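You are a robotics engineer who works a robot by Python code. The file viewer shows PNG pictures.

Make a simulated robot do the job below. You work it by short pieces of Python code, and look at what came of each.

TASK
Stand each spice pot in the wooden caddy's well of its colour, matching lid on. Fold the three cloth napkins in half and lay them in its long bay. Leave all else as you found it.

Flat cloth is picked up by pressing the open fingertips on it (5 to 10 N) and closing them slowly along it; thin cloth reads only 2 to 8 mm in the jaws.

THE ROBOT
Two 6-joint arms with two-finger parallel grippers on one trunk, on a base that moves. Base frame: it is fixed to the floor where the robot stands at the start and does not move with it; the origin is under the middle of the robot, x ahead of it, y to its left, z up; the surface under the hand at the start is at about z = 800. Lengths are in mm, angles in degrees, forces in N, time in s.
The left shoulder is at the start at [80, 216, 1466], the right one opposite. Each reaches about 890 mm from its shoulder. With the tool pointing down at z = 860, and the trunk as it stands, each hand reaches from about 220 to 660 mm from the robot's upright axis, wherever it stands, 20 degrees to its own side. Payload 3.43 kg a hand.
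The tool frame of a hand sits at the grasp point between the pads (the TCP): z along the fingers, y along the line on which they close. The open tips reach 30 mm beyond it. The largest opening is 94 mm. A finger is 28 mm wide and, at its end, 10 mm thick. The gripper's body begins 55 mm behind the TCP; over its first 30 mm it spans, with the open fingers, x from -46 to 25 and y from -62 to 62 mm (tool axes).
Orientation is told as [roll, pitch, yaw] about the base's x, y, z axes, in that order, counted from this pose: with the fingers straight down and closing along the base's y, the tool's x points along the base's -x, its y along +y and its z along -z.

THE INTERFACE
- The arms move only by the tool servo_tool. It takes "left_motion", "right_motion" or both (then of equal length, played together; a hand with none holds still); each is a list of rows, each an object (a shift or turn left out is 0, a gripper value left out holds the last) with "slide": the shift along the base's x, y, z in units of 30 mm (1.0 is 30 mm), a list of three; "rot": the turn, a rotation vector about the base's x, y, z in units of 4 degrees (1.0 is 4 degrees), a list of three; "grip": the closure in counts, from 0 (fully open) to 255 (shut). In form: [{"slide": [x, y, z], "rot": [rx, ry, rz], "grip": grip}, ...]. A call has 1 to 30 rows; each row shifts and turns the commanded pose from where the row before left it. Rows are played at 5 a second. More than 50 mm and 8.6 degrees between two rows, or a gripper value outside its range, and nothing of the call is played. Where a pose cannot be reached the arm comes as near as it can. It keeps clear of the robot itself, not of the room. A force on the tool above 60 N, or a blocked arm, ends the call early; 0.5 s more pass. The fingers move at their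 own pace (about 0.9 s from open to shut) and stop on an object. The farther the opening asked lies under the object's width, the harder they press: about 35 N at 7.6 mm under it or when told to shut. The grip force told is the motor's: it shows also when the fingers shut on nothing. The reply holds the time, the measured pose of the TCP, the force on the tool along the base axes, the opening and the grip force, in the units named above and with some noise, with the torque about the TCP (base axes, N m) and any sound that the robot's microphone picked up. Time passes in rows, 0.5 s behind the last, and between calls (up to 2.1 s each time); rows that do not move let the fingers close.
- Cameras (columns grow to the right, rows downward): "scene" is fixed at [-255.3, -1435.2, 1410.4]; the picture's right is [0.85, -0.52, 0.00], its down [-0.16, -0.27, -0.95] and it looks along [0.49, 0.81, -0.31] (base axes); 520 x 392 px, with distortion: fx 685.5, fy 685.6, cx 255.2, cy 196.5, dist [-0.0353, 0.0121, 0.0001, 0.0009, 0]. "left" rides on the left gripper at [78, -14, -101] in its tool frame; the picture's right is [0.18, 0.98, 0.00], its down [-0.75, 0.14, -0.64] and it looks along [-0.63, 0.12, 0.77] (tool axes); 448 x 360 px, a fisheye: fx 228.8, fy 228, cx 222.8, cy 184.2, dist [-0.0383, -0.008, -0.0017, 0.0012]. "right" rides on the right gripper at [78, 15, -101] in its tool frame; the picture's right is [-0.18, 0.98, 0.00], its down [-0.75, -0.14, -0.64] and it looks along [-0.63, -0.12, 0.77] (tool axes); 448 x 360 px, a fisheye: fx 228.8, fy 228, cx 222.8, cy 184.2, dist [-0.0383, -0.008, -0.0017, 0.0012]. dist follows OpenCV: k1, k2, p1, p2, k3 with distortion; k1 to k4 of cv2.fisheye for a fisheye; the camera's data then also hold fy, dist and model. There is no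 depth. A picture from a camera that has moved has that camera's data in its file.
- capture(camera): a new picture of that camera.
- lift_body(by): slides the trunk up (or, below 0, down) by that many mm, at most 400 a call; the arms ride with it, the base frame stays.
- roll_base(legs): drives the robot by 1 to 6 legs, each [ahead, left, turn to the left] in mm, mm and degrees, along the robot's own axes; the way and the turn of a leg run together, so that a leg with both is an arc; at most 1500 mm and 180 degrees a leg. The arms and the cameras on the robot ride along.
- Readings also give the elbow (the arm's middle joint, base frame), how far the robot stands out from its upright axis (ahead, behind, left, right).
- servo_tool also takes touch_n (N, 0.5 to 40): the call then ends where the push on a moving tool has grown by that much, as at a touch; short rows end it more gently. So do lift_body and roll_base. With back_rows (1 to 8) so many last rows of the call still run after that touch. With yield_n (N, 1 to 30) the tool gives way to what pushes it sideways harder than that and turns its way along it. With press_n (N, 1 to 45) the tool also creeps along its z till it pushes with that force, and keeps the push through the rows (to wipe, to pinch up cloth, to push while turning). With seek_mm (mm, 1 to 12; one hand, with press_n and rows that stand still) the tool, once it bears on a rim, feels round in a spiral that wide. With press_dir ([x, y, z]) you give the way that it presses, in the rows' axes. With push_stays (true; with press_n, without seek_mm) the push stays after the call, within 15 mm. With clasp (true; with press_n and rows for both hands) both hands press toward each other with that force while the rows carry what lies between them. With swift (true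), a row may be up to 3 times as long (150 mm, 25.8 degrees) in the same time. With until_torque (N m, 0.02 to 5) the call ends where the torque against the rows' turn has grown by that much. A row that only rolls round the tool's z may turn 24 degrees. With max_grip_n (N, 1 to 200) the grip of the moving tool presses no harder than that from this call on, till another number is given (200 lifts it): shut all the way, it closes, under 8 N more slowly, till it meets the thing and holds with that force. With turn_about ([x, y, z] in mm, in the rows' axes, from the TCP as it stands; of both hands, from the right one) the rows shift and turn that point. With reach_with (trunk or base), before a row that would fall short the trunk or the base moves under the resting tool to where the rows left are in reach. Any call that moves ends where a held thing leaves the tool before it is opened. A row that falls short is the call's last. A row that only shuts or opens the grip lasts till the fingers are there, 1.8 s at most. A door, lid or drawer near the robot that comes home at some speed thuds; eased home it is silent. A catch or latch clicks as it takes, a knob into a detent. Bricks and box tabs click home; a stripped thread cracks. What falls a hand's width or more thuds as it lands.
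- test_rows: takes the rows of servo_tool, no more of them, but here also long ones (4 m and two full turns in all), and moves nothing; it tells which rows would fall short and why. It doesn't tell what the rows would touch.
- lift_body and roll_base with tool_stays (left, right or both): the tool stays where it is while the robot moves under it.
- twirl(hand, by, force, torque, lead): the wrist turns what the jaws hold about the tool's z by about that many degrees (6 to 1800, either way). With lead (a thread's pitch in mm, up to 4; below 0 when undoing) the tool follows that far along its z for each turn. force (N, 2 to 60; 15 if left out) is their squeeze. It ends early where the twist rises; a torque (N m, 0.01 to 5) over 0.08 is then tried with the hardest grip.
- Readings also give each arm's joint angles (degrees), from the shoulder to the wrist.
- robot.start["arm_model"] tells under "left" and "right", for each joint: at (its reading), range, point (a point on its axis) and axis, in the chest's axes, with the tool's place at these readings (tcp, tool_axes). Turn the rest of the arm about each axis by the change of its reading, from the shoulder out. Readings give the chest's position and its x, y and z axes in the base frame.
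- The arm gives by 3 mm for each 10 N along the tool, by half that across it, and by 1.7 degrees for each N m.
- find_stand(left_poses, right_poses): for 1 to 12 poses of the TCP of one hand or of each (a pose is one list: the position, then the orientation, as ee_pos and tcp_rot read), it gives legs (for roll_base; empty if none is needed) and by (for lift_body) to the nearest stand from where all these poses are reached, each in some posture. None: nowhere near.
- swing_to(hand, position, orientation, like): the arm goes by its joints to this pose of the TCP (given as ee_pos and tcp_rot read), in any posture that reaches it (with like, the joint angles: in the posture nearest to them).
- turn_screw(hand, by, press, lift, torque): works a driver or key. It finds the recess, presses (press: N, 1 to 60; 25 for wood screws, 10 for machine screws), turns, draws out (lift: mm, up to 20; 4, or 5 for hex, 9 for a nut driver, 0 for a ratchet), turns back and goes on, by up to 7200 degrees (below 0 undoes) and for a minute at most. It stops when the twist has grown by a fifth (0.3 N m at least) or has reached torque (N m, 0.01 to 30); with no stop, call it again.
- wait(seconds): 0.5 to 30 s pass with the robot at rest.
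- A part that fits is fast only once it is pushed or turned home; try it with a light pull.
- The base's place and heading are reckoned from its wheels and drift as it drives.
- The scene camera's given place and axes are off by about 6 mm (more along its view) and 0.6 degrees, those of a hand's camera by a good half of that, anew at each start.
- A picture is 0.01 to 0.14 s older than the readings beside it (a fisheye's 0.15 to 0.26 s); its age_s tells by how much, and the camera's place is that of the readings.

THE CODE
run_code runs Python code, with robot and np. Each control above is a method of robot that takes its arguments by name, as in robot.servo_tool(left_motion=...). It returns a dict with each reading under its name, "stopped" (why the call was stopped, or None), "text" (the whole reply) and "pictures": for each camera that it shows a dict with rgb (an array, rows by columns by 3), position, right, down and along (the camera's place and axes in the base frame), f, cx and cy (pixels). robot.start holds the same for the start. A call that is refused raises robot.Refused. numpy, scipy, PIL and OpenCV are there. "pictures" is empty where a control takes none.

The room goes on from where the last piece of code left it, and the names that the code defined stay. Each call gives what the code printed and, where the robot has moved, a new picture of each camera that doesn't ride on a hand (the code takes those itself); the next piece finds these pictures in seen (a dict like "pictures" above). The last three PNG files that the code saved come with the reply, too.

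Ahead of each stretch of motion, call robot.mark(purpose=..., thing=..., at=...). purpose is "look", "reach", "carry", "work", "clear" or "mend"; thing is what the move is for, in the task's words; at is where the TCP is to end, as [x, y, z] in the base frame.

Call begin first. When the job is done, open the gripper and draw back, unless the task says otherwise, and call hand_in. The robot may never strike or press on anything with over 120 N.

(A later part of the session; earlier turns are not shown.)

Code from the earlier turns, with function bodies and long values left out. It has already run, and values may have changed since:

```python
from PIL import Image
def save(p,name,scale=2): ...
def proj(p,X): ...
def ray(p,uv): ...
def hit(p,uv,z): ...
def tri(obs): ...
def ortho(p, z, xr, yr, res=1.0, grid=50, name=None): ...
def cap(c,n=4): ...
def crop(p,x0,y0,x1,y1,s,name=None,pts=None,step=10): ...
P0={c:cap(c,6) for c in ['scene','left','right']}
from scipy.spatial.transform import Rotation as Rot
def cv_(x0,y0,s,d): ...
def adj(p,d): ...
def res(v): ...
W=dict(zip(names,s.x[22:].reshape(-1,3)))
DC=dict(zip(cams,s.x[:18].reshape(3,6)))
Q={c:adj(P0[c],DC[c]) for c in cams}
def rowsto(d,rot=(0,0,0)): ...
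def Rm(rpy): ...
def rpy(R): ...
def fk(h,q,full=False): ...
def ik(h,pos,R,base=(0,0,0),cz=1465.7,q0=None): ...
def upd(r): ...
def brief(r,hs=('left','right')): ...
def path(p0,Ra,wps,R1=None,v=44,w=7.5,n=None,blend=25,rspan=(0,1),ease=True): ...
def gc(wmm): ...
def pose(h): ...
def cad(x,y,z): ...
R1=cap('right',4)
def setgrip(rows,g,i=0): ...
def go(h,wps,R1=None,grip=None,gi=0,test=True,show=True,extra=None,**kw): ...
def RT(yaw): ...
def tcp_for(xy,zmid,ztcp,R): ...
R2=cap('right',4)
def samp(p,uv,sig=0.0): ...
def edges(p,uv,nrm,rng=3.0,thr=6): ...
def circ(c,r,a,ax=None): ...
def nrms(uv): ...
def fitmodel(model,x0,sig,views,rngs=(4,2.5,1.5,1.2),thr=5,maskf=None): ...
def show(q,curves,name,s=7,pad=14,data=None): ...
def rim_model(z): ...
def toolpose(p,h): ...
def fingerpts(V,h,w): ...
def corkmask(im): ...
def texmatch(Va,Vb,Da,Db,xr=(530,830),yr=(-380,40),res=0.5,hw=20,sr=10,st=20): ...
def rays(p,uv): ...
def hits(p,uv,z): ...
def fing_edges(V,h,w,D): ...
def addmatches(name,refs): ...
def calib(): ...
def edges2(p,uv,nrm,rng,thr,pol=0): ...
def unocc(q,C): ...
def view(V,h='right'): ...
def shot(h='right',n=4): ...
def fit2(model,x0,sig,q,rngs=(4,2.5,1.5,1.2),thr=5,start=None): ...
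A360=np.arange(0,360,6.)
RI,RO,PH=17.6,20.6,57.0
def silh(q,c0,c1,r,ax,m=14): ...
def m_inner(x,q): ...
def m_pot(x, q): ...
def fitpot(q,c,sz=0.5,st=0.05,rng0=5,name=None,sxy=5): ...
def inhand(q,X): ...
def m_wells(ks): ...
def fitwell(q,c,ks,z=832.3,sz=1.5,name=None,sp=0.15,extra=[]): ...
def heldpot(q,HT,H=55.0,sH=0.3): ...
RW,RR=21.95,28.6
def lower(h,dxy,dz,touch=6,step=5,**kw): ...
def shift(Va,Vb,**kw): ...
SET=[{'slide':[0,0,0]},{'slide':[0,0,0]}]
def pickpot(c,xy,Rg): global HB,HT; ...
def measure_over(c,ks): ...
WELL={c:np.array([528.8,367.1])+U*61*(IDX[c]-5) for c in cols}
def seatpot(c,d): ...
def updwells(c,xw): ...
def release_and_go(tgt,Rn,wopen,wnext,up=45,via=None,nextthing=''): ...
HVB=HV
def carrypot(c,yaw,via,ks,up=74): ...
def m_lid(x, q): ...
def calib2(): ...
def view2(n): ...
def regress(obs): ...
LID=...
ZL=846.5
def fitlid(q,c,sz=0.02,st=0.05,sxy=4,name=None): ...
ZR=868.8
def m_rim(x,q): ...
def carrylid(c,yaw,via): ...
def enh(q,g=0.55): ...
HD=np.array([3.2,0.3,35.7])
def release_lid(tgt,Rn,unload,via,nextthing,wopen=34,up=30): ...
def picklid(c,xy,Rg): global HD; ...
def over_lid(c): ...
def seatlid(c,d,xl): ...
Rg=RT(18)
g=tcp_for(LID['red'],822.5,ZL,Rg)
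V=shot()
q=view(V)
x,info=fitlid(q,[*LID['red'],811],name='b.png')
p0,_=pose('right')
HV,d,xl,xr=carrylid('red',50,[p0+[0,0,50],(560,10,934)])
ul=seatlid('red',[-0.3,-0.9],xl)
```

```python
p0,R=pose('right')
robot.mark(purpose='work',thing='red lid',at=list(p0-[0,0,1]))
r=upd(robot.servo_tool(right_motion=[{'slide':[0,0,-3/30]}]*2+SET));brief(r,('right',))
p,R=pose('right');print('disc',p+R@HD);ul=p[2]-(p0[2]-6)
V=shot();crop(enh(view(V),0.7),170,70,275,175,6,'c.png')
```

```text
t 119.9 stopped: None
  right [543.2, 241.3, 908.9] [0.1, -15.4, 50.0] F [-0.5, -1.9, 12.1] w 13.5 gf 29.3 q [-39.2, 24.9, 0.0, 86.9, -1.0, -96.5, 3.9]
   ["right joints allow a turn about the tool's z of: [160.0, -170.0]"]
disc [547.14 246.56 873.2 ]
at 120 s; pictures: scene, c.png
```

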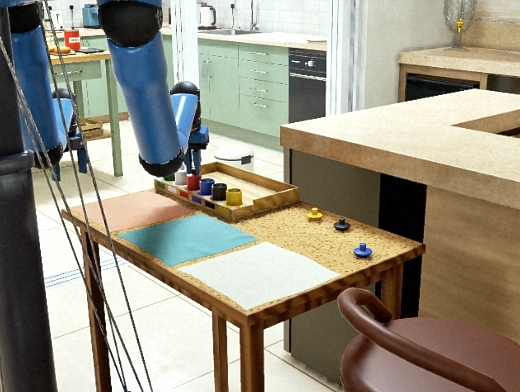

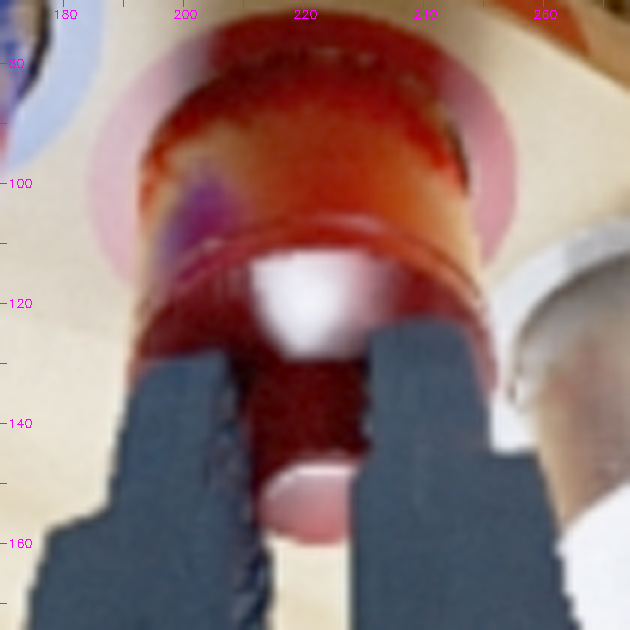

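```python
def seatlid(c,d,xl):
    p0,R=pose('right');dz=xl[2]-872.2+5.5
    r=lower('right',d,dz,touch=22,step=4.2)
    p,R=pose('right');zd=(p+R@HD)[2];print('disc z',zd)
    V=shot();crop(enh(view(V),0.7),170,70,275,175,6,'c.png')
    assert zd<873.6
    return 0 if r['stopped'] else max(0,p[2]-(p0[2]-dz))
Rg=RT(-3)
g=tcp_for(LID['blue'],822.5,ZL,Rg)
r=release_lid(g+[0,0,32],Rg,ul,[(600,0,930)],'blue lid')
V=shot();q=view(V);x,info=fitlid(q,[*LID['blue'],811],name='b.png');print(x,info)
assert np.linalg.norm(x[:2]-LID['blue'])<2.5
GV=picklid('blue',x[:2],Rg)
p0,_=pose('right')
HV,d,xl,xr=carrylid('blue',45,[p0+[0,0,48],(600,-10,935)])
save(HV,'c.png',2)
```

```text
t 124.7 stopped: None
  right [677.4, -327.5, 876.9] [-0.1, -14.4, -3.0] F [-0.1, -1.4, -0.2] w 33.7 gf 0.0 q [31.8, 12.8, 0.0, 99.1, 3.4, -97.9, -13.0]
   ["right joints allow a turn about the tool's z of: [180.0, -160.0]"]
[ 682.78 -327.1   811.      0.03   -0.01   20.66    7.24   16.55    1.9 ] [(57, -0.01, 0.88), (27, -0.05, 0.78), (8, -0.1, 0.88), (8, 0.26, 0.88), (7, -0.08, 1.0)]
t 126.8 stopped: None
  right [676.7, -326.8, 846.6] [0.0, -15.0, -3.0] F [-0.5, -0.5, -0.1] w 13.5 gf 29.0 q [31.9, 11.4, 0.0, 95.5, 3.6, -92.3, -13.3]
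   ["right joints allow a turn about the tool's z of: [180.0, -150.0]"]
in hand [ 3.31 -0.16 35.84]
t 130.5 stopped: None
  right [552.0, 181.8, 934.4] [0.1, -15.3, 45.0] F [0.0, -0.6, -1.6] w 13.5 gf 29.2 q [-34.6, 19.9, 0.0, 99.6, -1.1, -104.3, 4.0]
   ["right joints allow a turn about the tool's z of: [160.0, -170.0]"]
lid [556.62 186.63 898.78] rim [557.23 185.45 868.8   17.89] [557.12 185.35 868.8    0.01   0.    17.83  20.71  39.06] [(31, 0.01, 1.0), (9, -0.26, 0.78), (5, -0.75, 0.0), (13, 0.42, 0.69), (13, 0.05, 0.69), (20, -0.01, 0.7)] well [556.39 186.32]
ring [556.71 186.14 833.1 ] [(40, 0.01, 1.0)]
offset [ 0.5  -1.28]
at 131 s; pictures: scene, b.png, a.png, c.png
```

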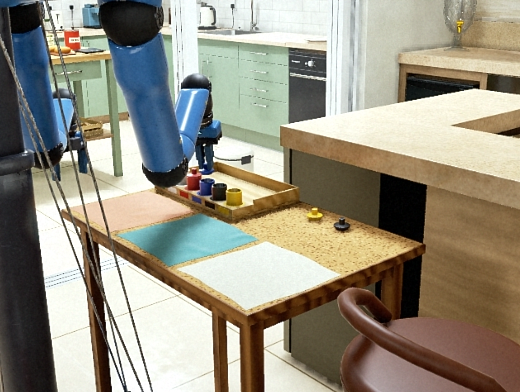

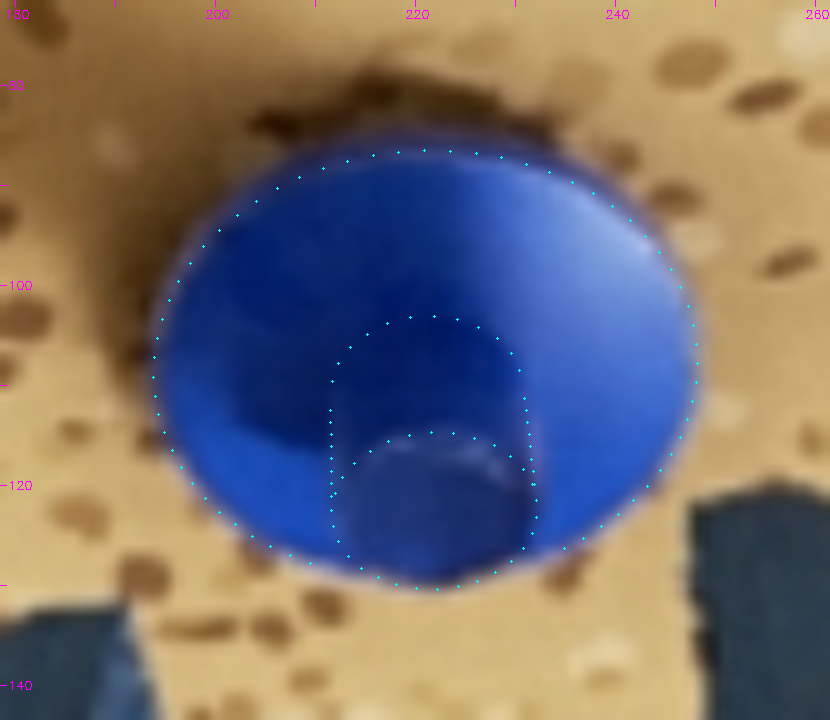

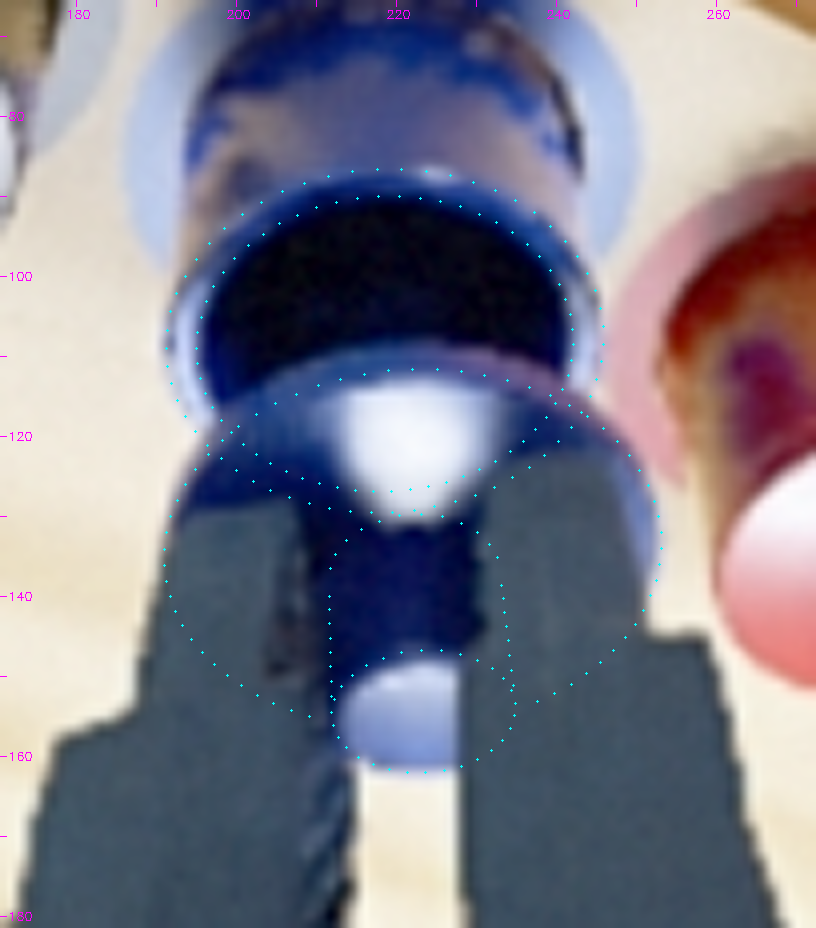

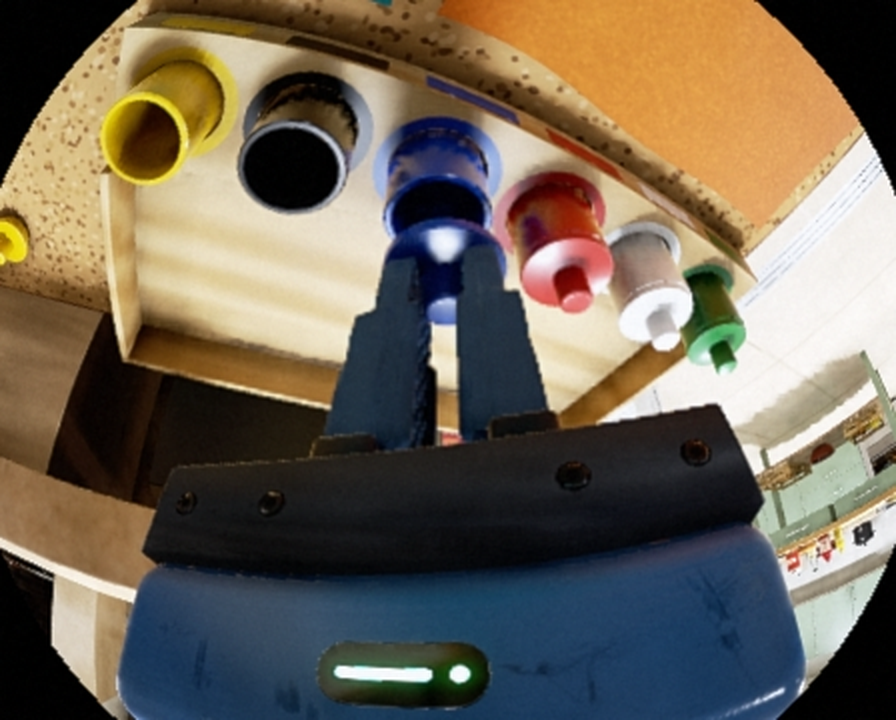

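```python
HVBL=HV
ul=seatlid('blue',[0.3,-1.3],xl)
Rg=RT(10)
g=tcp_for(LID['black'],822.5,ZL,Rg)
r=release_lid(g+[0,0,32],Rg,ul,[(630,20,928)],'black lid')
V=shot();q=view(V);x,info=fitlid(q,[*LID['black'],811],name='b.png');print(x,info);VKL=V
assert np.linalg.norm(x[:2]-LID['black'])<2.5
GV=picklid('black',x[:2],Rg)
p0,_=pose('right')
HV,d,xl,xr=carrylid('black',40,[p0+[0,0,48],(640,0,934)])
```

```text
t 132.5 stopped: None
  right [551.9, 180.4, 907.4] [-0.1, -15.4, 45.1] F [-1.0, -2.7, 10.1] w 13.5 gf 28.9 q [-34.5, 18.3, 0.0, 96.7, -1.2, -99.7, 4.0]
   ["right joints allow a turn about the tool's z of: [160.0, -170.0]"]
disc z 871.9710982944811
t 136.4 stopped: None
  right [741.6, -170.4, 878.6] [0.2, -14.8, 10.0] F [0.7, -0.5, -0.7] w 33.7 gf 0.0 q [12.4, 20.0, 0.0, 89.1, 2.1, -94.3, -7.0]
   ["right joints allow a turn about the tool's z of: [180.0, -160.0]"]
[ 748.   -169.06  811.      1.21    0.     20.6     7.16   16.25   -6.79] [(58, 0.02, 0.9), (30, 0.05, 0.8), (6, -0.48, 0.5), (8, -0.31, 0.38), (1, -0.04, 1.0)]
t 139.1 stopped: None
  right [741.5, -170.0, 846.1] [0.2, -14.7, 10.0] F [-0.1, -0.9, -0.7] w 13.5 gf 29.6 q [12.3, 19.1, 0.0, 84.5, 2.1, -89.0, -7.2]
   ["right joints allow a turn about the tool's z of: [180.0, -160.0]"]
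in hand [ 2.64 -0.35 35.59]
t 142.0 stopped: None
  right [559.1, 121.8, 933.8] [-0.5, -15.1, 39.8] F [-0.7, -1.6, 0.0] w 13.5 gf 29.0 q [-29.4, 14.5, 0.0, 107.6, -1.7, -107.1, 3.9]
   ["right joints allow a turn about the tool's z of: [160.0, -170.0]"]
lid [564.64 126.16 898.71] rim [562.24 125.87 868.8   18.05] [562.49 126.   868.8    0.    -0.    18.26  20.33  36.57] [(29, -0.04, 0.62), (11, -0.07, 0.82), (5, 0.65, 0.4), (11, -0.05, 0.73), (14, -0.33, 0.57), (17, 0.08, 0.71)] well [564.55 125.93]
ring [565.21 126.21 833.1 ] [(40, 0.02, 1.0)]
offset [-2.14 -0.16]
at 142 s; pictures: scene, c.png, b.png, a.png
```

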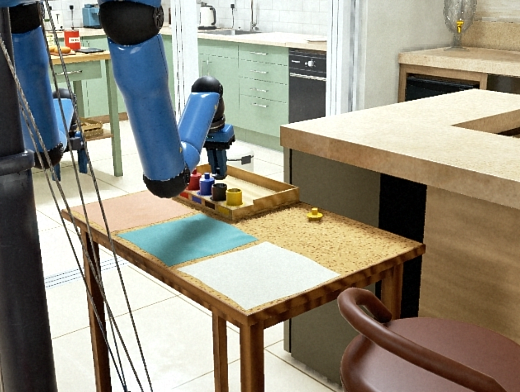

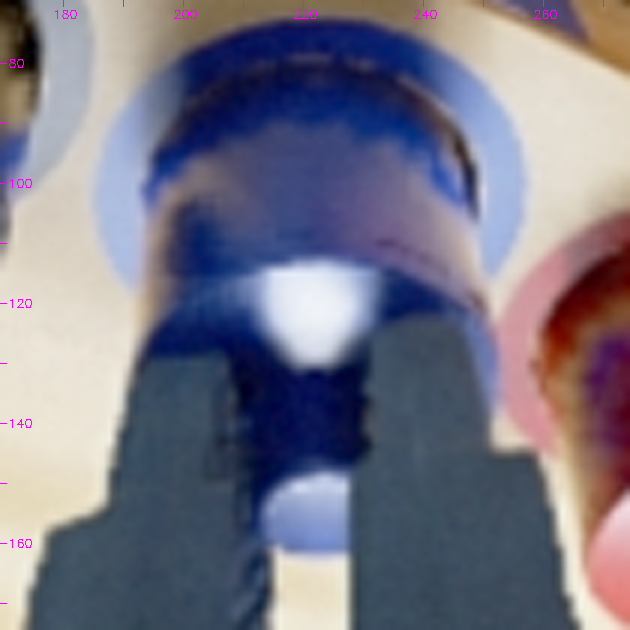

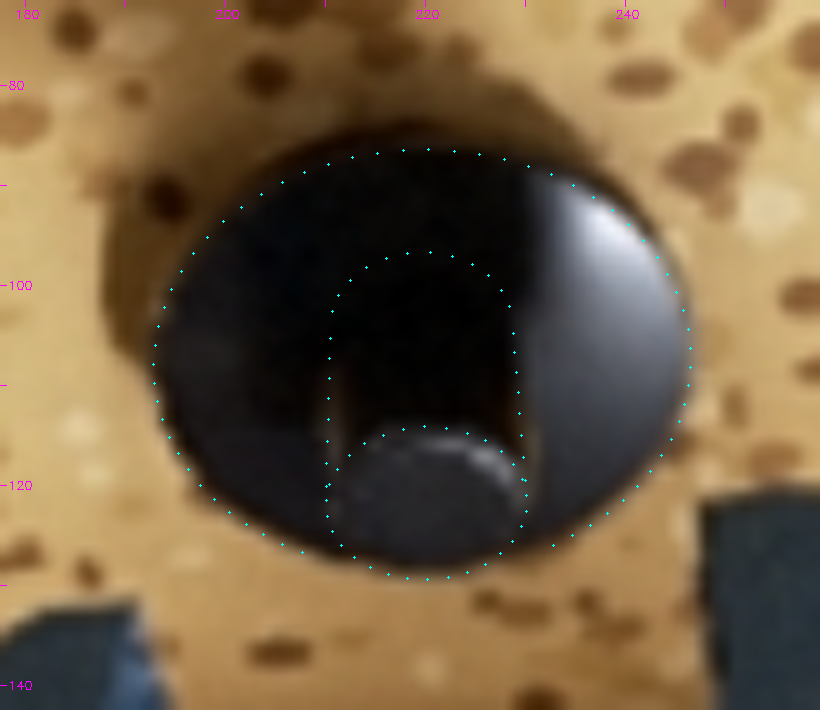

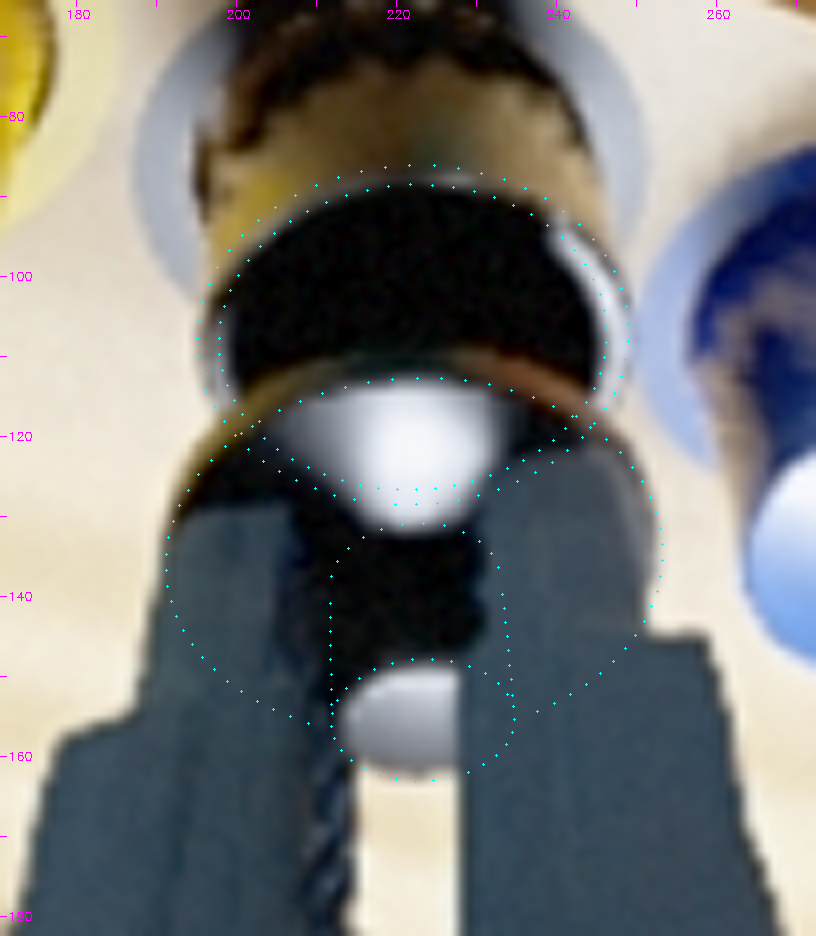

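```python
q=view(HV);q['cyl']=[(xl[:2],21.5,xl[2]-3,xl[2]+1),(xl[:2],17.5,xl[2]-11.5,xl[2]-3)]
def m_out(x,q):
    c=np.array([x[0],x[1],ZR]);s1,s2,a0,da=silh(q,c-[0,0,3],c-[0,0,28],20.6,np.eye(3))
    return [(circ(c,20.4,a0+np.linspace(-40,30,20)),c,1),(s1,c-[0,0,15],0),(s2,c-[0,0,15],0),(circ(c,20.6,a0+np.linspace(70,100,8)),c,0),(circ(c,20.6,a0-np.linspace(70,100,8)),c,0)]
x,info=fit2(m_out,[564.3,126.8],[2,2],q,rngs=(2.5,2,1.2));print(x,info,x-xl[:2])
show(enh(q,0.5),[m[0] for m in m_out(x,q)]+[circ([*x,ZR],18,A360)],'a.png',s=10)
qb=view(HVBL);print(fitpot(qb,[*WELL['black'],ZR],sz=0.02)[0],fit2(lambda x,q:[(circ(x[:3],RR,np.degrees(np.arctan2(q['position'][1]-x[1],q['position'][0]-x[0]))+np.linspace(-90,90,40)),x[:3],0)],[*WELL['black'],833.1],[3,3,0.05],qb))
```

```text
[564.28 127.25] [(18, -0.02, 0.89), (12, 0.16, 0.67), (13, 0.22, 0.46), (8, -0.02, 0.88), (8, 0.57, 0.25)] [-0.35  1.09]
[564.32 127.08 868.8    0.     0.01  17.94  20.09  56.24] (array([565.81, 126.12, 833.1 ]), [(40, 0.02, 1.0)])
at 142 s; pictures: a.png
```

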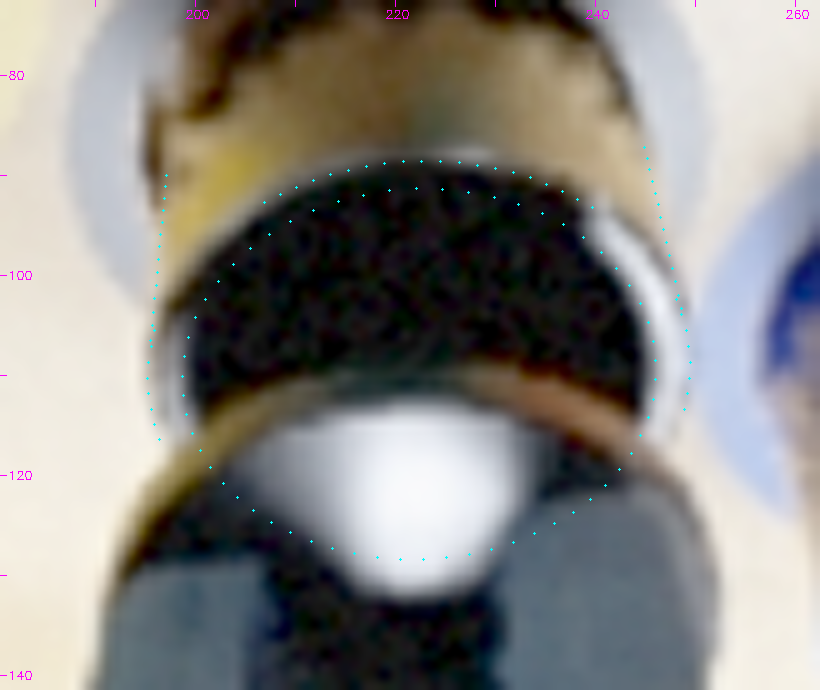

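```python
ul=seatlid('black',[-0.7,0.95],xl)
Rg=RT(12)
g=tcp_for(LID['yellow'],822.5,ZL,Rg)
r=release_lid(g+[0,0,32],Rg,ul,[(650,10,922)],'yellow lid')
V=shot();q=view(V);x,info=fitlid(q,[*LID['yellow'],811],name='b.png');print(x,info);VYL=V
assert np.linalg.norm(x[:2]-LID['yellow'])<2.5
GV=picklid('yellow',x[:2],Rg)
p0,_=pose('right')
HV,d,xl,xr=carrylid('yellow',35,[p0+[0,0,50],(640,5,932)])
```

```text
t 143.9 stopped: None
  right [558.4, 122.5, 907.0] [-0.4, -15.2, 39.7] F [0.1, -1.8, 8.0] w 13.5 gf 29.3 q [-29.4, 12.9, 0.0, 104.4, -1.6, -102.3, 4.1]
   ["right joints allow a turn about the tool's z of: [160.0, -170.0]"]
disc z 871.9650804416322
t 147.2 stopped: None
  right [727.7, -74.9, 879.3] [0.4, -15.0, 12.0] F [0.1, -0.1, -0.6] w 34.3 gf 0.1 q [0.9, 19.9, 0.0, 89.3, -0.1, -94.1, 1.9]
   ["right joints allow a turn about the tool's z of: [170.0, -170.0]"]
[733.51 -73.7  811.     0.01   0.    20.74   6.89  16.41   0.51] [(56, -0.03, 0.73), (28, 0.08, 0.71), (8, -0.02, 1.0), (7, -0.03, 0.71), (12, -0.09, 0.67)]
t 149.6 stopped: None
  right [727.2, -74.4, 846.6] [-0.4, -14.9, 12.2] F [0.0, -1.1, -0.9] w 13.5 gf 28.6 q [0.5, 19.0, 0.0, 84.7, -1.0, -88.8, 2.2]
   ["right joints allow a turn about the tool's z of: [170.0, -170.0]"]
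in hand [ 3.24 -0.33 35.87]
t 151.9 stopped: None
  right [568.3, 61.8, 933.9] [0.3, -15.2, 35.1] F [0.0, -1.6, -1.6] w 13.5 gf 29.2 q [-22.2, 9.9, 0.0, 114.0, -0.3, -108.7, 1.9]
   ["right joints allow a turn about the tool's z of: [170.0, -170.0]"]
lid [573.59  65.85 898.28] rim [573.82  65.47 868.8   17.8 ] [573.65  65.47 868.8    0.02   0.01  17.7   20.6   39.  ] [(35, -0.0, 0.94), (10, -0.01, 0.6), (9, -0.25, 0.11), (12, 0.21, 0.75), (14, -0.17, 0.86), (20, -0.06, 0.65)] well [573.93  65.62]
ring [574.29  65.86 833.1 ] [(33, -0.04, 0.82)]
offset [ 0.06 -0.38]
at 152 s; pictures: scene, c.png, b.png, a.png
```

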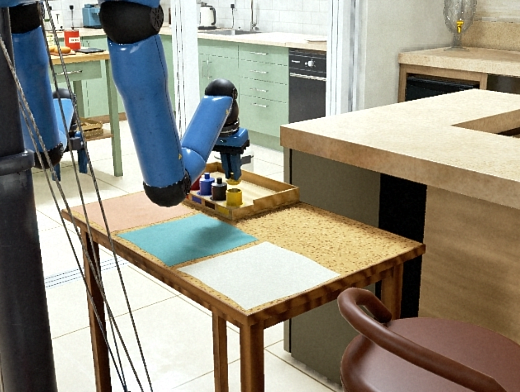

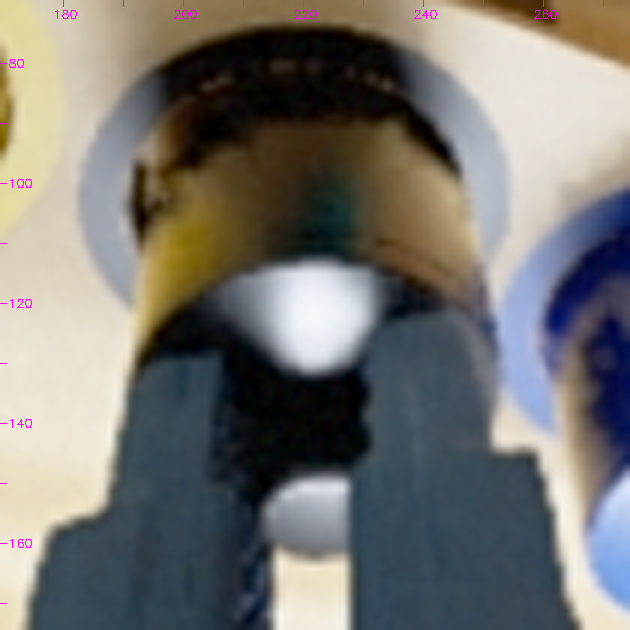

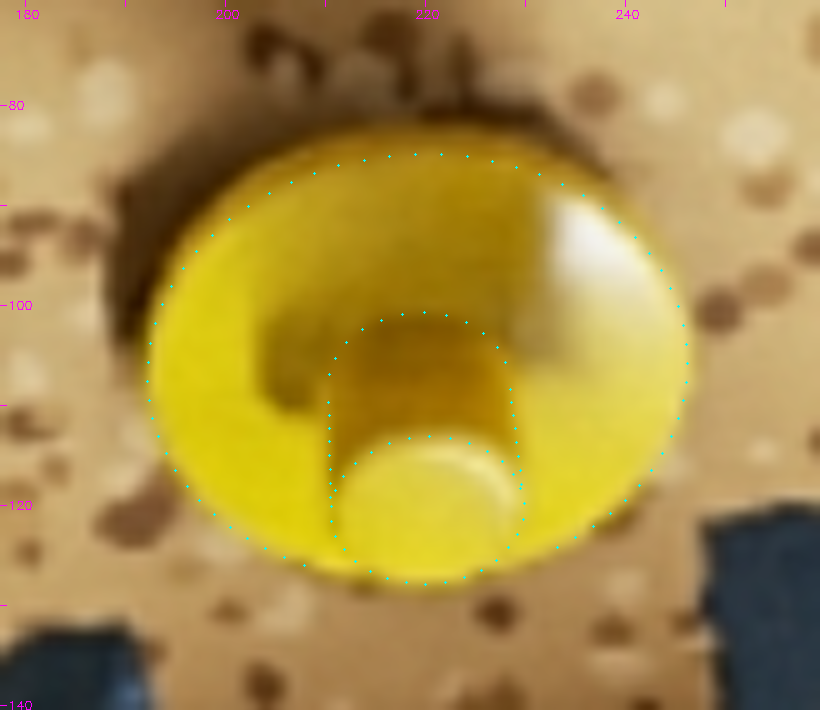

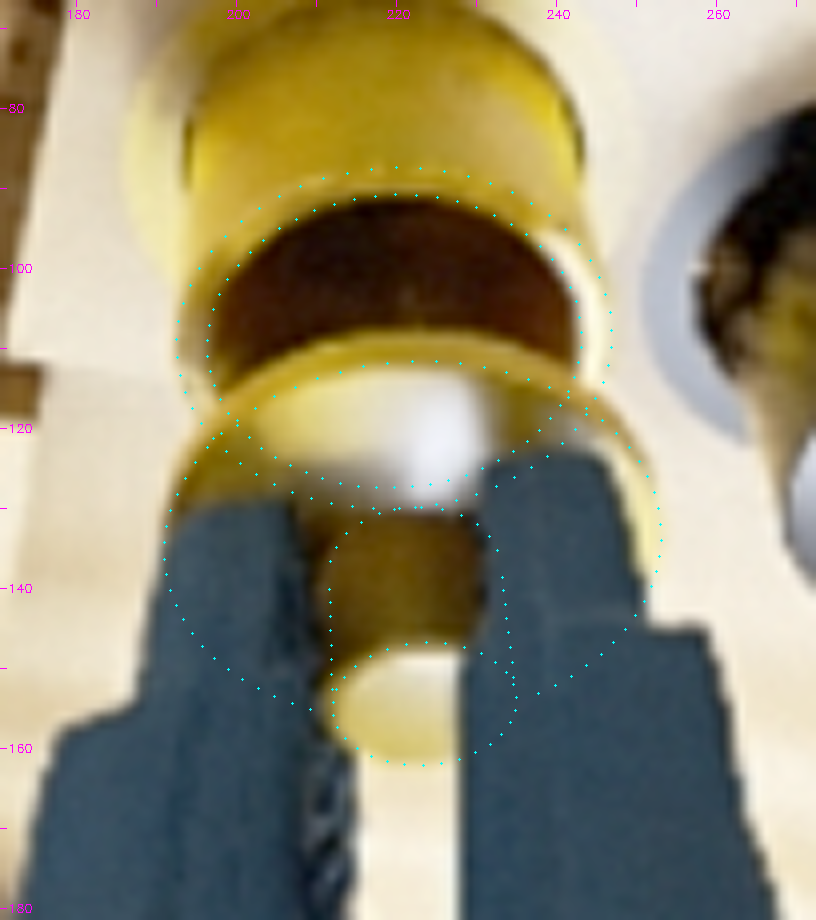

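```python
ul=seatlid('yellow',[0.1,-0.3],xl)
# caddy frame from the wells
Wm=np.array([[574.2,65.8],[565.2,126.1],[556.6,186.2],[547.4,246.9],[538.6,307.1],[529.2,367.1]])
cu=(Wm[-1]-Wm[0]);cu/=np.linalg.norm(cu);cf=np.array([cu[1],-cu[0]]);CC=Wm.mean(0);HEAD=np.degrees(np.arctan2(cf[1],cf[0]));print(CC,HEAD)
def cad(a,b,z): return np.array([*(CC+cf*a+cu*b),z])
def tocad(X): d=np.array(X)[:2]-CC;return np.array([d@cf,d@cu,X[2]])
def orthoc(p,z,ar,br,res=0.5,grid=20,name=None):
    q=dict(p);Rz=np.array([[cf[0],cf[1],0],[cu[0],cu[1],0],[0,0,1]])
    q['position']=Rz@(p['position']-[*CC,0])
    for k in('right','down','along'): q[k]=Rz@p[k]
    return ortho(p=q,z=z,xr=ar,yr=br,res=res,grid=grid,name=name)
A=orthoc(view(HVBL),806,(-60,230),(-220,220),0.5);B=orthoc(view(HVB),806,(-60,230),(-220,220),0.5)
Image.fromarray(np.vstack([A,B])).save('a.png')
A=orthoc(view(HVBL),845,(-60,230),(-220,220),0.5);B=orthoc(view(HVB),845,(-60,230),(-220,220),0.5)
Image.fromarray(np.vstack([A,B])).save('b.png')
save(VYL,'c.png',2)
```

```text
t 153.9 stopped: None
  right [568.7, 61.3, 907.4] [0.0, -15.4, 35.1] F [0.0, -2.3, 9.6] w 13.5 gf 29.4 q [-22.2, 8.1, 0.0, 111.0, -0.5, -103.7, 1.8]
   ["right joints allow a turn about the tool's z of: [170.0, -170.0]"]
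disc z 871.9619288059721
[551.87 216.53] 8.494496577282238
at 154 s; pictures: scene, a.png, b.png, c.png
```

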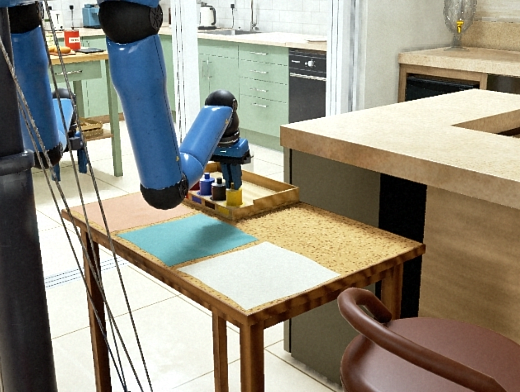

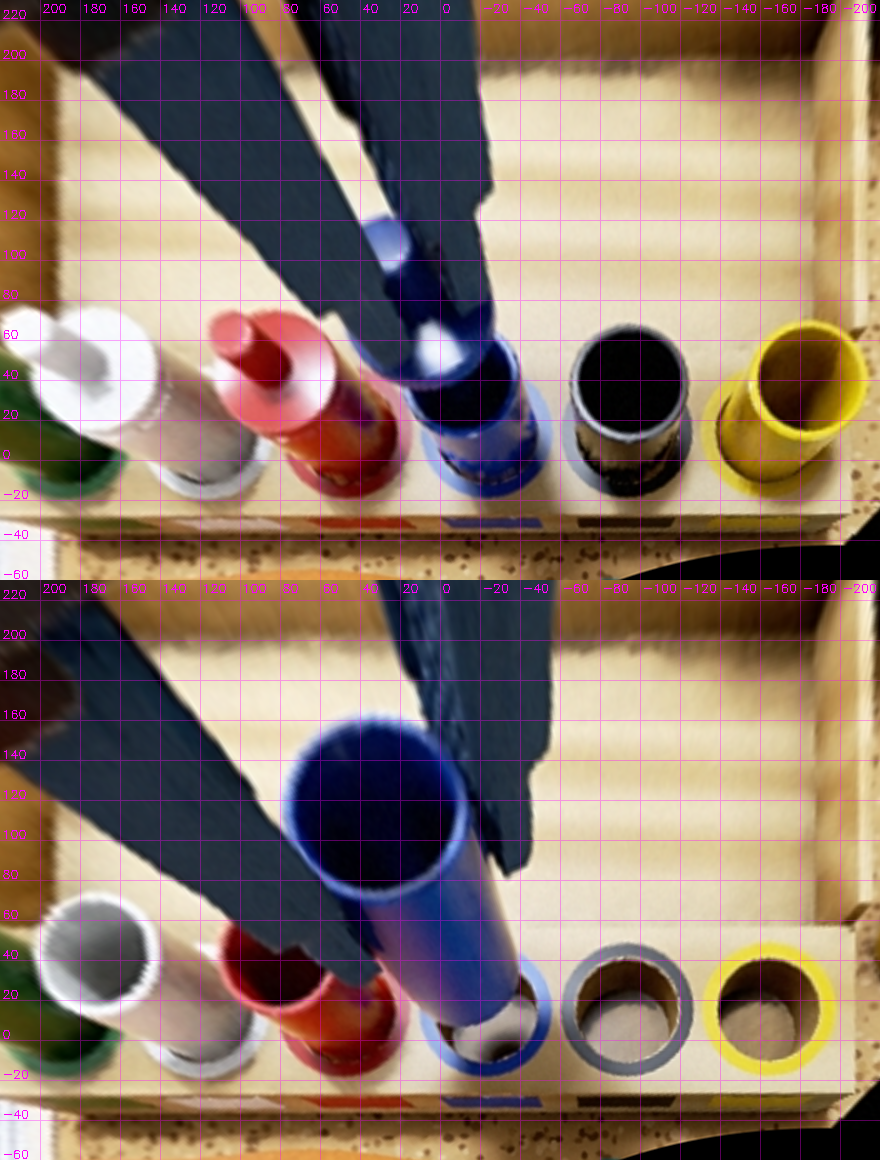

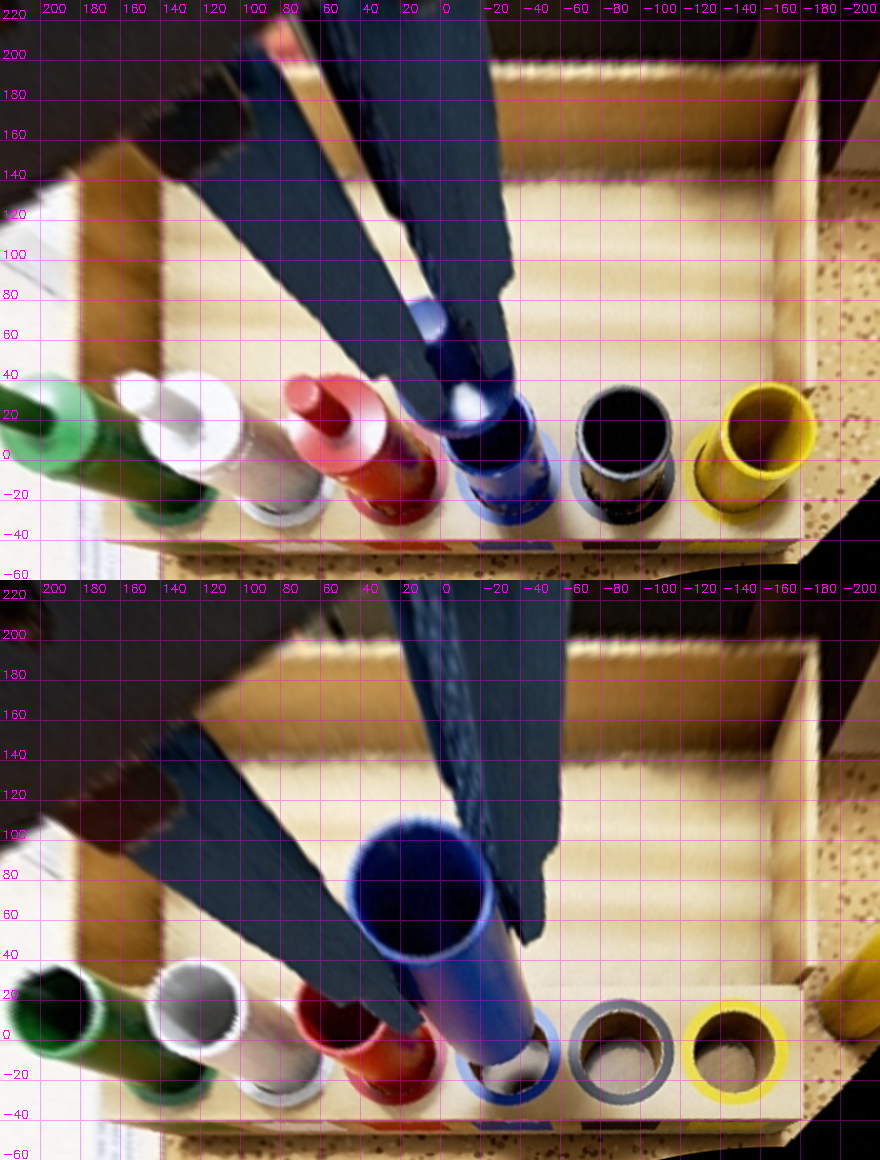

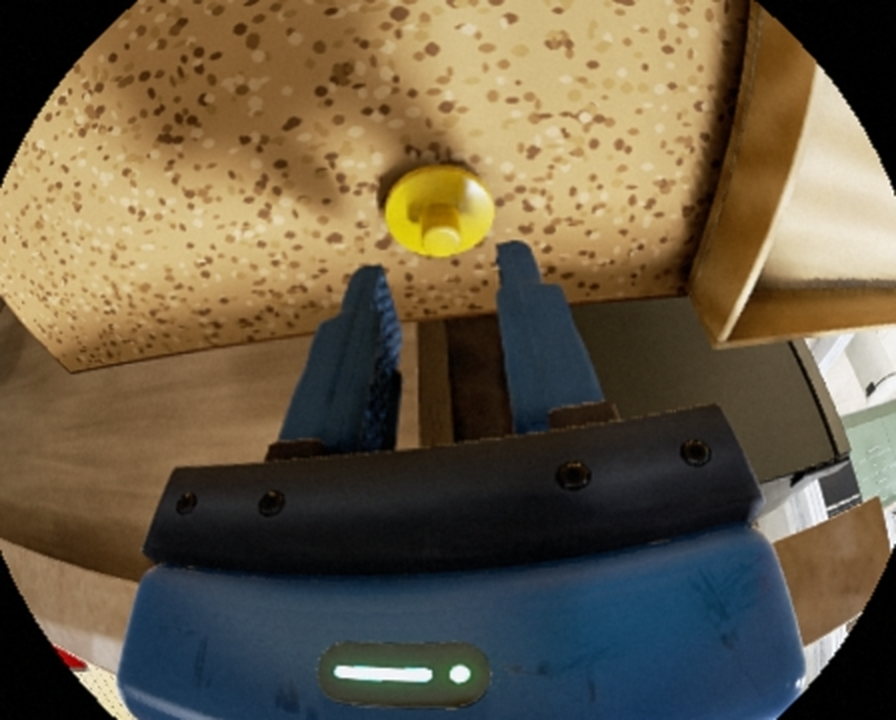

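```python
def sh(q,d=(2.5,-2.3,0)):
    e=dict(q);e['position']=q['position']+np.array(d);return e
QS=sh(Q['scene'])
Xb,e=tri([(view(VYL),(878/2,497/2)),(view(R1),(1222/3,768/3)),(view(R2),(1217/3,742/3)),(QS,(281,145))]);print(Xb,e,tocad(Xb))
Xt,e=tri([(view(R1),(1250/3,842/3)),(view(R2),(1232/3,826/3)),(QS,(280.5,125.5))]);print(Xt,e,tocad(Xt))
print([tocad(hit(QS,uv,Xt[2])) for uv in [(280.5,125.5),(519,178),(478,88.5)]])
for k in W:
    if k.startswith('t_'): print(k,tocad(W[k]+[2.5,-2.3,0]))
orthoc(sh(adj(P0['scene'],DC['scene'])),801,(-340,-20),(-650,220),0.6,name='a.png')
A=orthoc(view(P0['right']),801,(-340,-20),(-650,220),0.6);B=orthoc(sh(Q['left']),801,(-340,-20),(-650,220),0.6)
Image.fromarray(np.vstack([A,B])).save('b.png')
```

```text
[784.39 165.06 941.28] [1.  0.5 1.4 1.1] [222.37 -85.25 941.28]
[784.5  164.61 997.91] [2.  1.8 1.4] [222.41 -85.72 997.91]
[array([219.33, -87.47, 997.91]), array([ 247.47, -807.36,  997.91]), array([1179.24,  -95.24,  997.91])]
t_nr [-324.92 -610.22  798.85]
t_pfl [-65.39 185.08 800.25]
t_pfr [-64.57 -58.53 800.25]
t_pnl [-318.12  190.55  800.25]
t_pnr [-313.22  -50.69  800.25]
t_tfl [-61.22 -80.17 800.16]
t_tfr [ -64.26 -330.01  800.21]
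t_tnl [-312.41  -75.02  800.25]
t_tnr [-318.4  -323.95  800.25]
t_wfl [ -59.11 -350.83  800.62]
t_wfr [ -63.25 -599.04  801.06]
t_wnl [-309.62 -345.63  800.25]
t_wnr [-314.66 -594.02  800.19]
at 154 s; pictures: a.png, b.png
```

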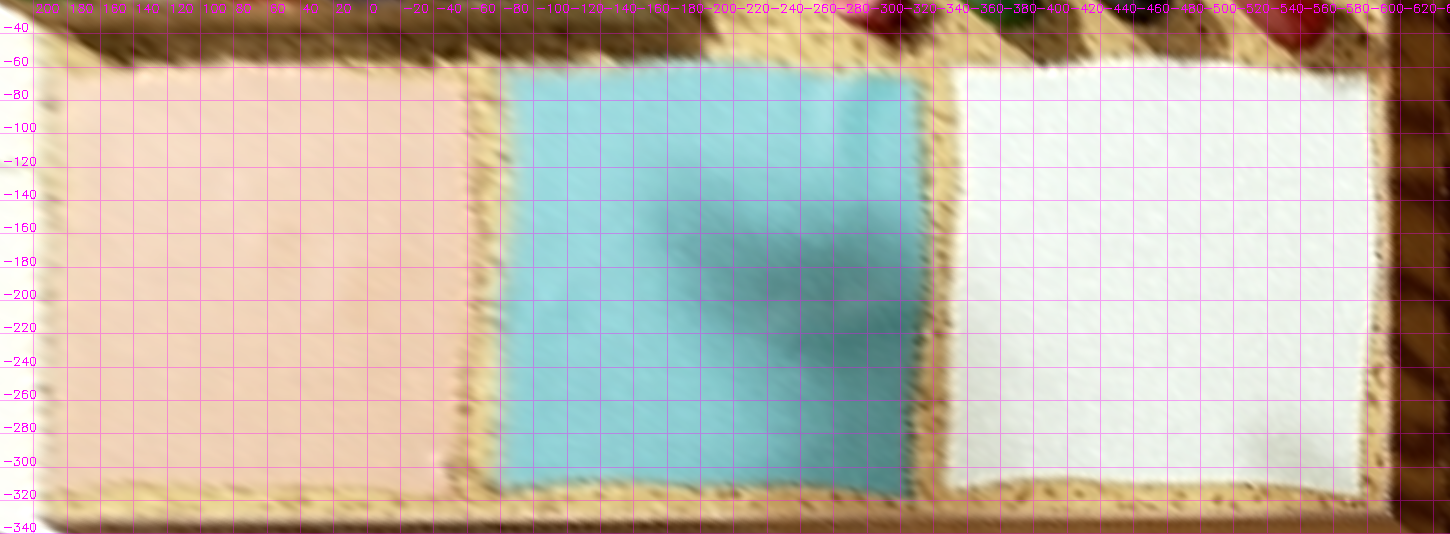

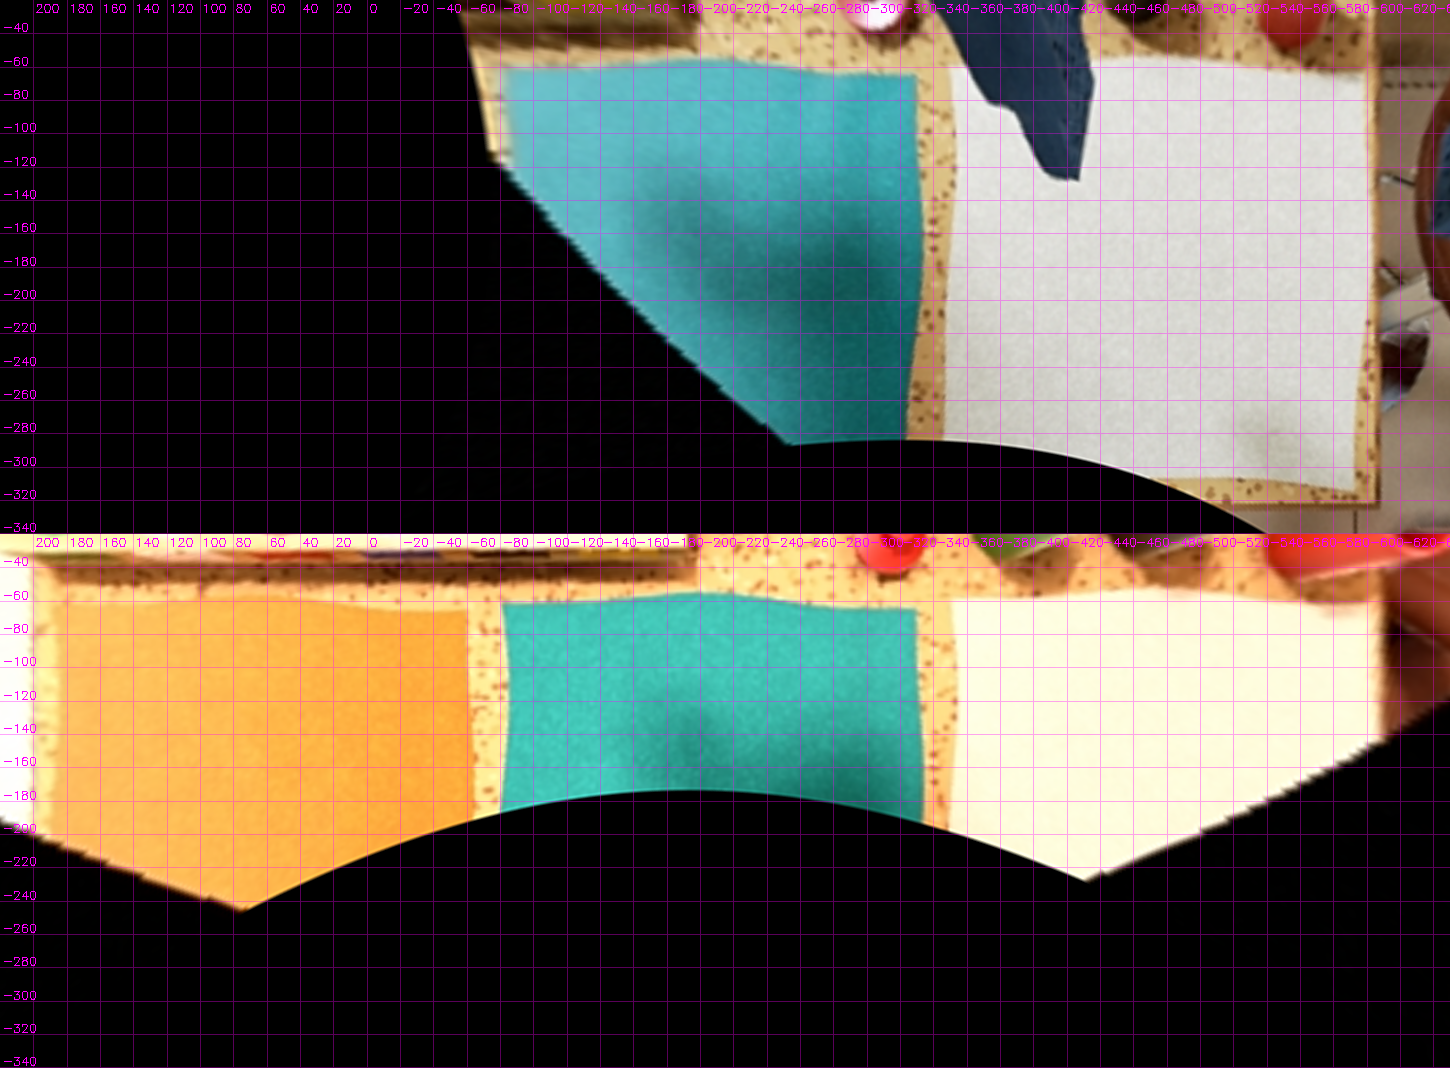

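```python
def RN(h,lean=0):
    Rl=Rot.from_rotvec(np.radians(-lean)*np.array([cu[0],cu[1],0])).as_matrix()
    return Rl@Rm([0,0,HEAD+(90 if h=='right' else -90)])
def both_paths(wl,wr,Rl,Rr,**kw):
    pl,Ral=pose('left');pr,Rar=pose('right')
    n=max(len(path(pl,Ral,wl,Rl,**kw)),len(path(pr,Rar,wr,Rr,**kw)))
    return path(pl,Ral,wl,Rl,n=n,**kw),path(pr,Rar,wr,Rr,n=n,**kw)
def play(rl,rr,test=True,**kw):
    if test:
        t=robot.test_rows(left_motion=rl,right_motion=rr)['text']
        if not t.startswith('every'): raise RuntimeError(t)
    r=upd(robot.servo_tool(left_motion=rl,right_motion=rr,**kw));brief(r);return r
def S2(n=2): return [{'slide':[0,0,0]} for i in range(n)]
p0,_=pose('right')
robot.mark(purpose='clear',thing='yellow lid',at=list(p0+[0,0,92]))
r=upd(robot.servo_tool(right_motion=[{'slide':[0,0,ul/30.]},{'grip':gc(44)}],max_grip_n=200))
r=upd(robot.lift_body(by=92));brief(r);print(r['chest position'])
NAP={'peach':(-188,62),'teal':(-187,-205),'white':(-185,-472)}
HS=97
a,b=NAP['peach']
rl,rr=both_paths([cad(a+10,b+HS+40,925),cad(a,b+HS,880)],[cad(a+30,b-HS-15,935),cad(a,b-HS,880)],RN('left'),RN('right'),blend=60)
rl[0]['grip']=gc(44)
print(len(rl),robot.test_rows(left_motion=rl,right_motion=rr)['text'])
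```

```text
t 156.7 stopped: None
  left [290.2, 583.3, 946.5] [-0.2, -0.1, -66.0] F [0.6, 0.4, 2.8] w 94.1 gf 0.1 q [48.8, 10.0, 0.0, 99.9, -0.1, -110.1, -129.8]
  right [569.2, 61.4, 999.4] [0.0, -15.3, 35.1] F [0.9, -1.3, -1.3] w 44.6 gf 0.0 q [-22.2, 8.0, 0.0, 111.1, -0.5, -103.8, 1.8]
[87.1, -13.2, 1428.7]
12 every row is in reach
at 157 s; pictures: scene
```

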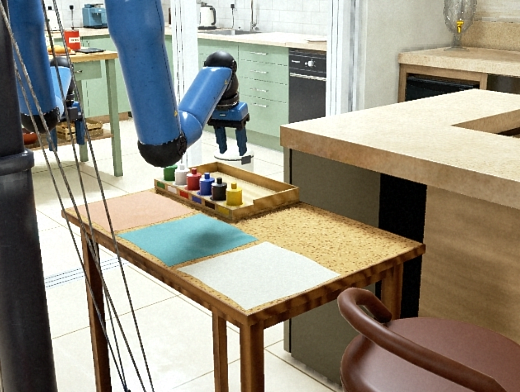

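```python
VP=shot('right');save(VP,'c.png',3)
robot.mark(purpose='reach',thing='peach cloth napkin',at=list(cad(a,b-HS,832)))
r=play(rl+S2(),rr+S2(),test=False)
NL=shot('left');NR=shot('right')
A=orthoc(view(NL,'left'),801.5,(-340,-30),(-100,220),0.5);B=orthoc(view(NR),801.5,(-340,-30),(-100,220),0.5)
Image.fromarray(np.hstack([A,B])).save('a.png')
Image.fromarray(np.hstack([NL['rgb'],NR['rgb']])).resize((1792,720),Image.LANCZOS).save('b.png')
```

```text
t 159.9 stopped: None
  left [342.0, 346.2, 880.7] [0.0, 0.2, -81.4] F [1.3, 0.5, 1.0] w 44.2 gf 0.0 q [14.2, -14.0, 0.0, 113.9, -0.2, -99.7, -110.6]
  right [370.8, 153.8, 880.3] [0.2, 0.2, 98.4] F [0.0, 0.0, -0.3] w 44.6 gf 0.0 q [-52.0, 4.8, 0.0, 94.5, 0.1, -99.5, -31.5]
   ["left joints allow a turn about the tool's z of: [60.0, -280.0]", "right joints allow a turn about the tool's z of: [200.0, -140.0]"]
at 160 s; pictures: scene, c.png, a.png, b.png
```

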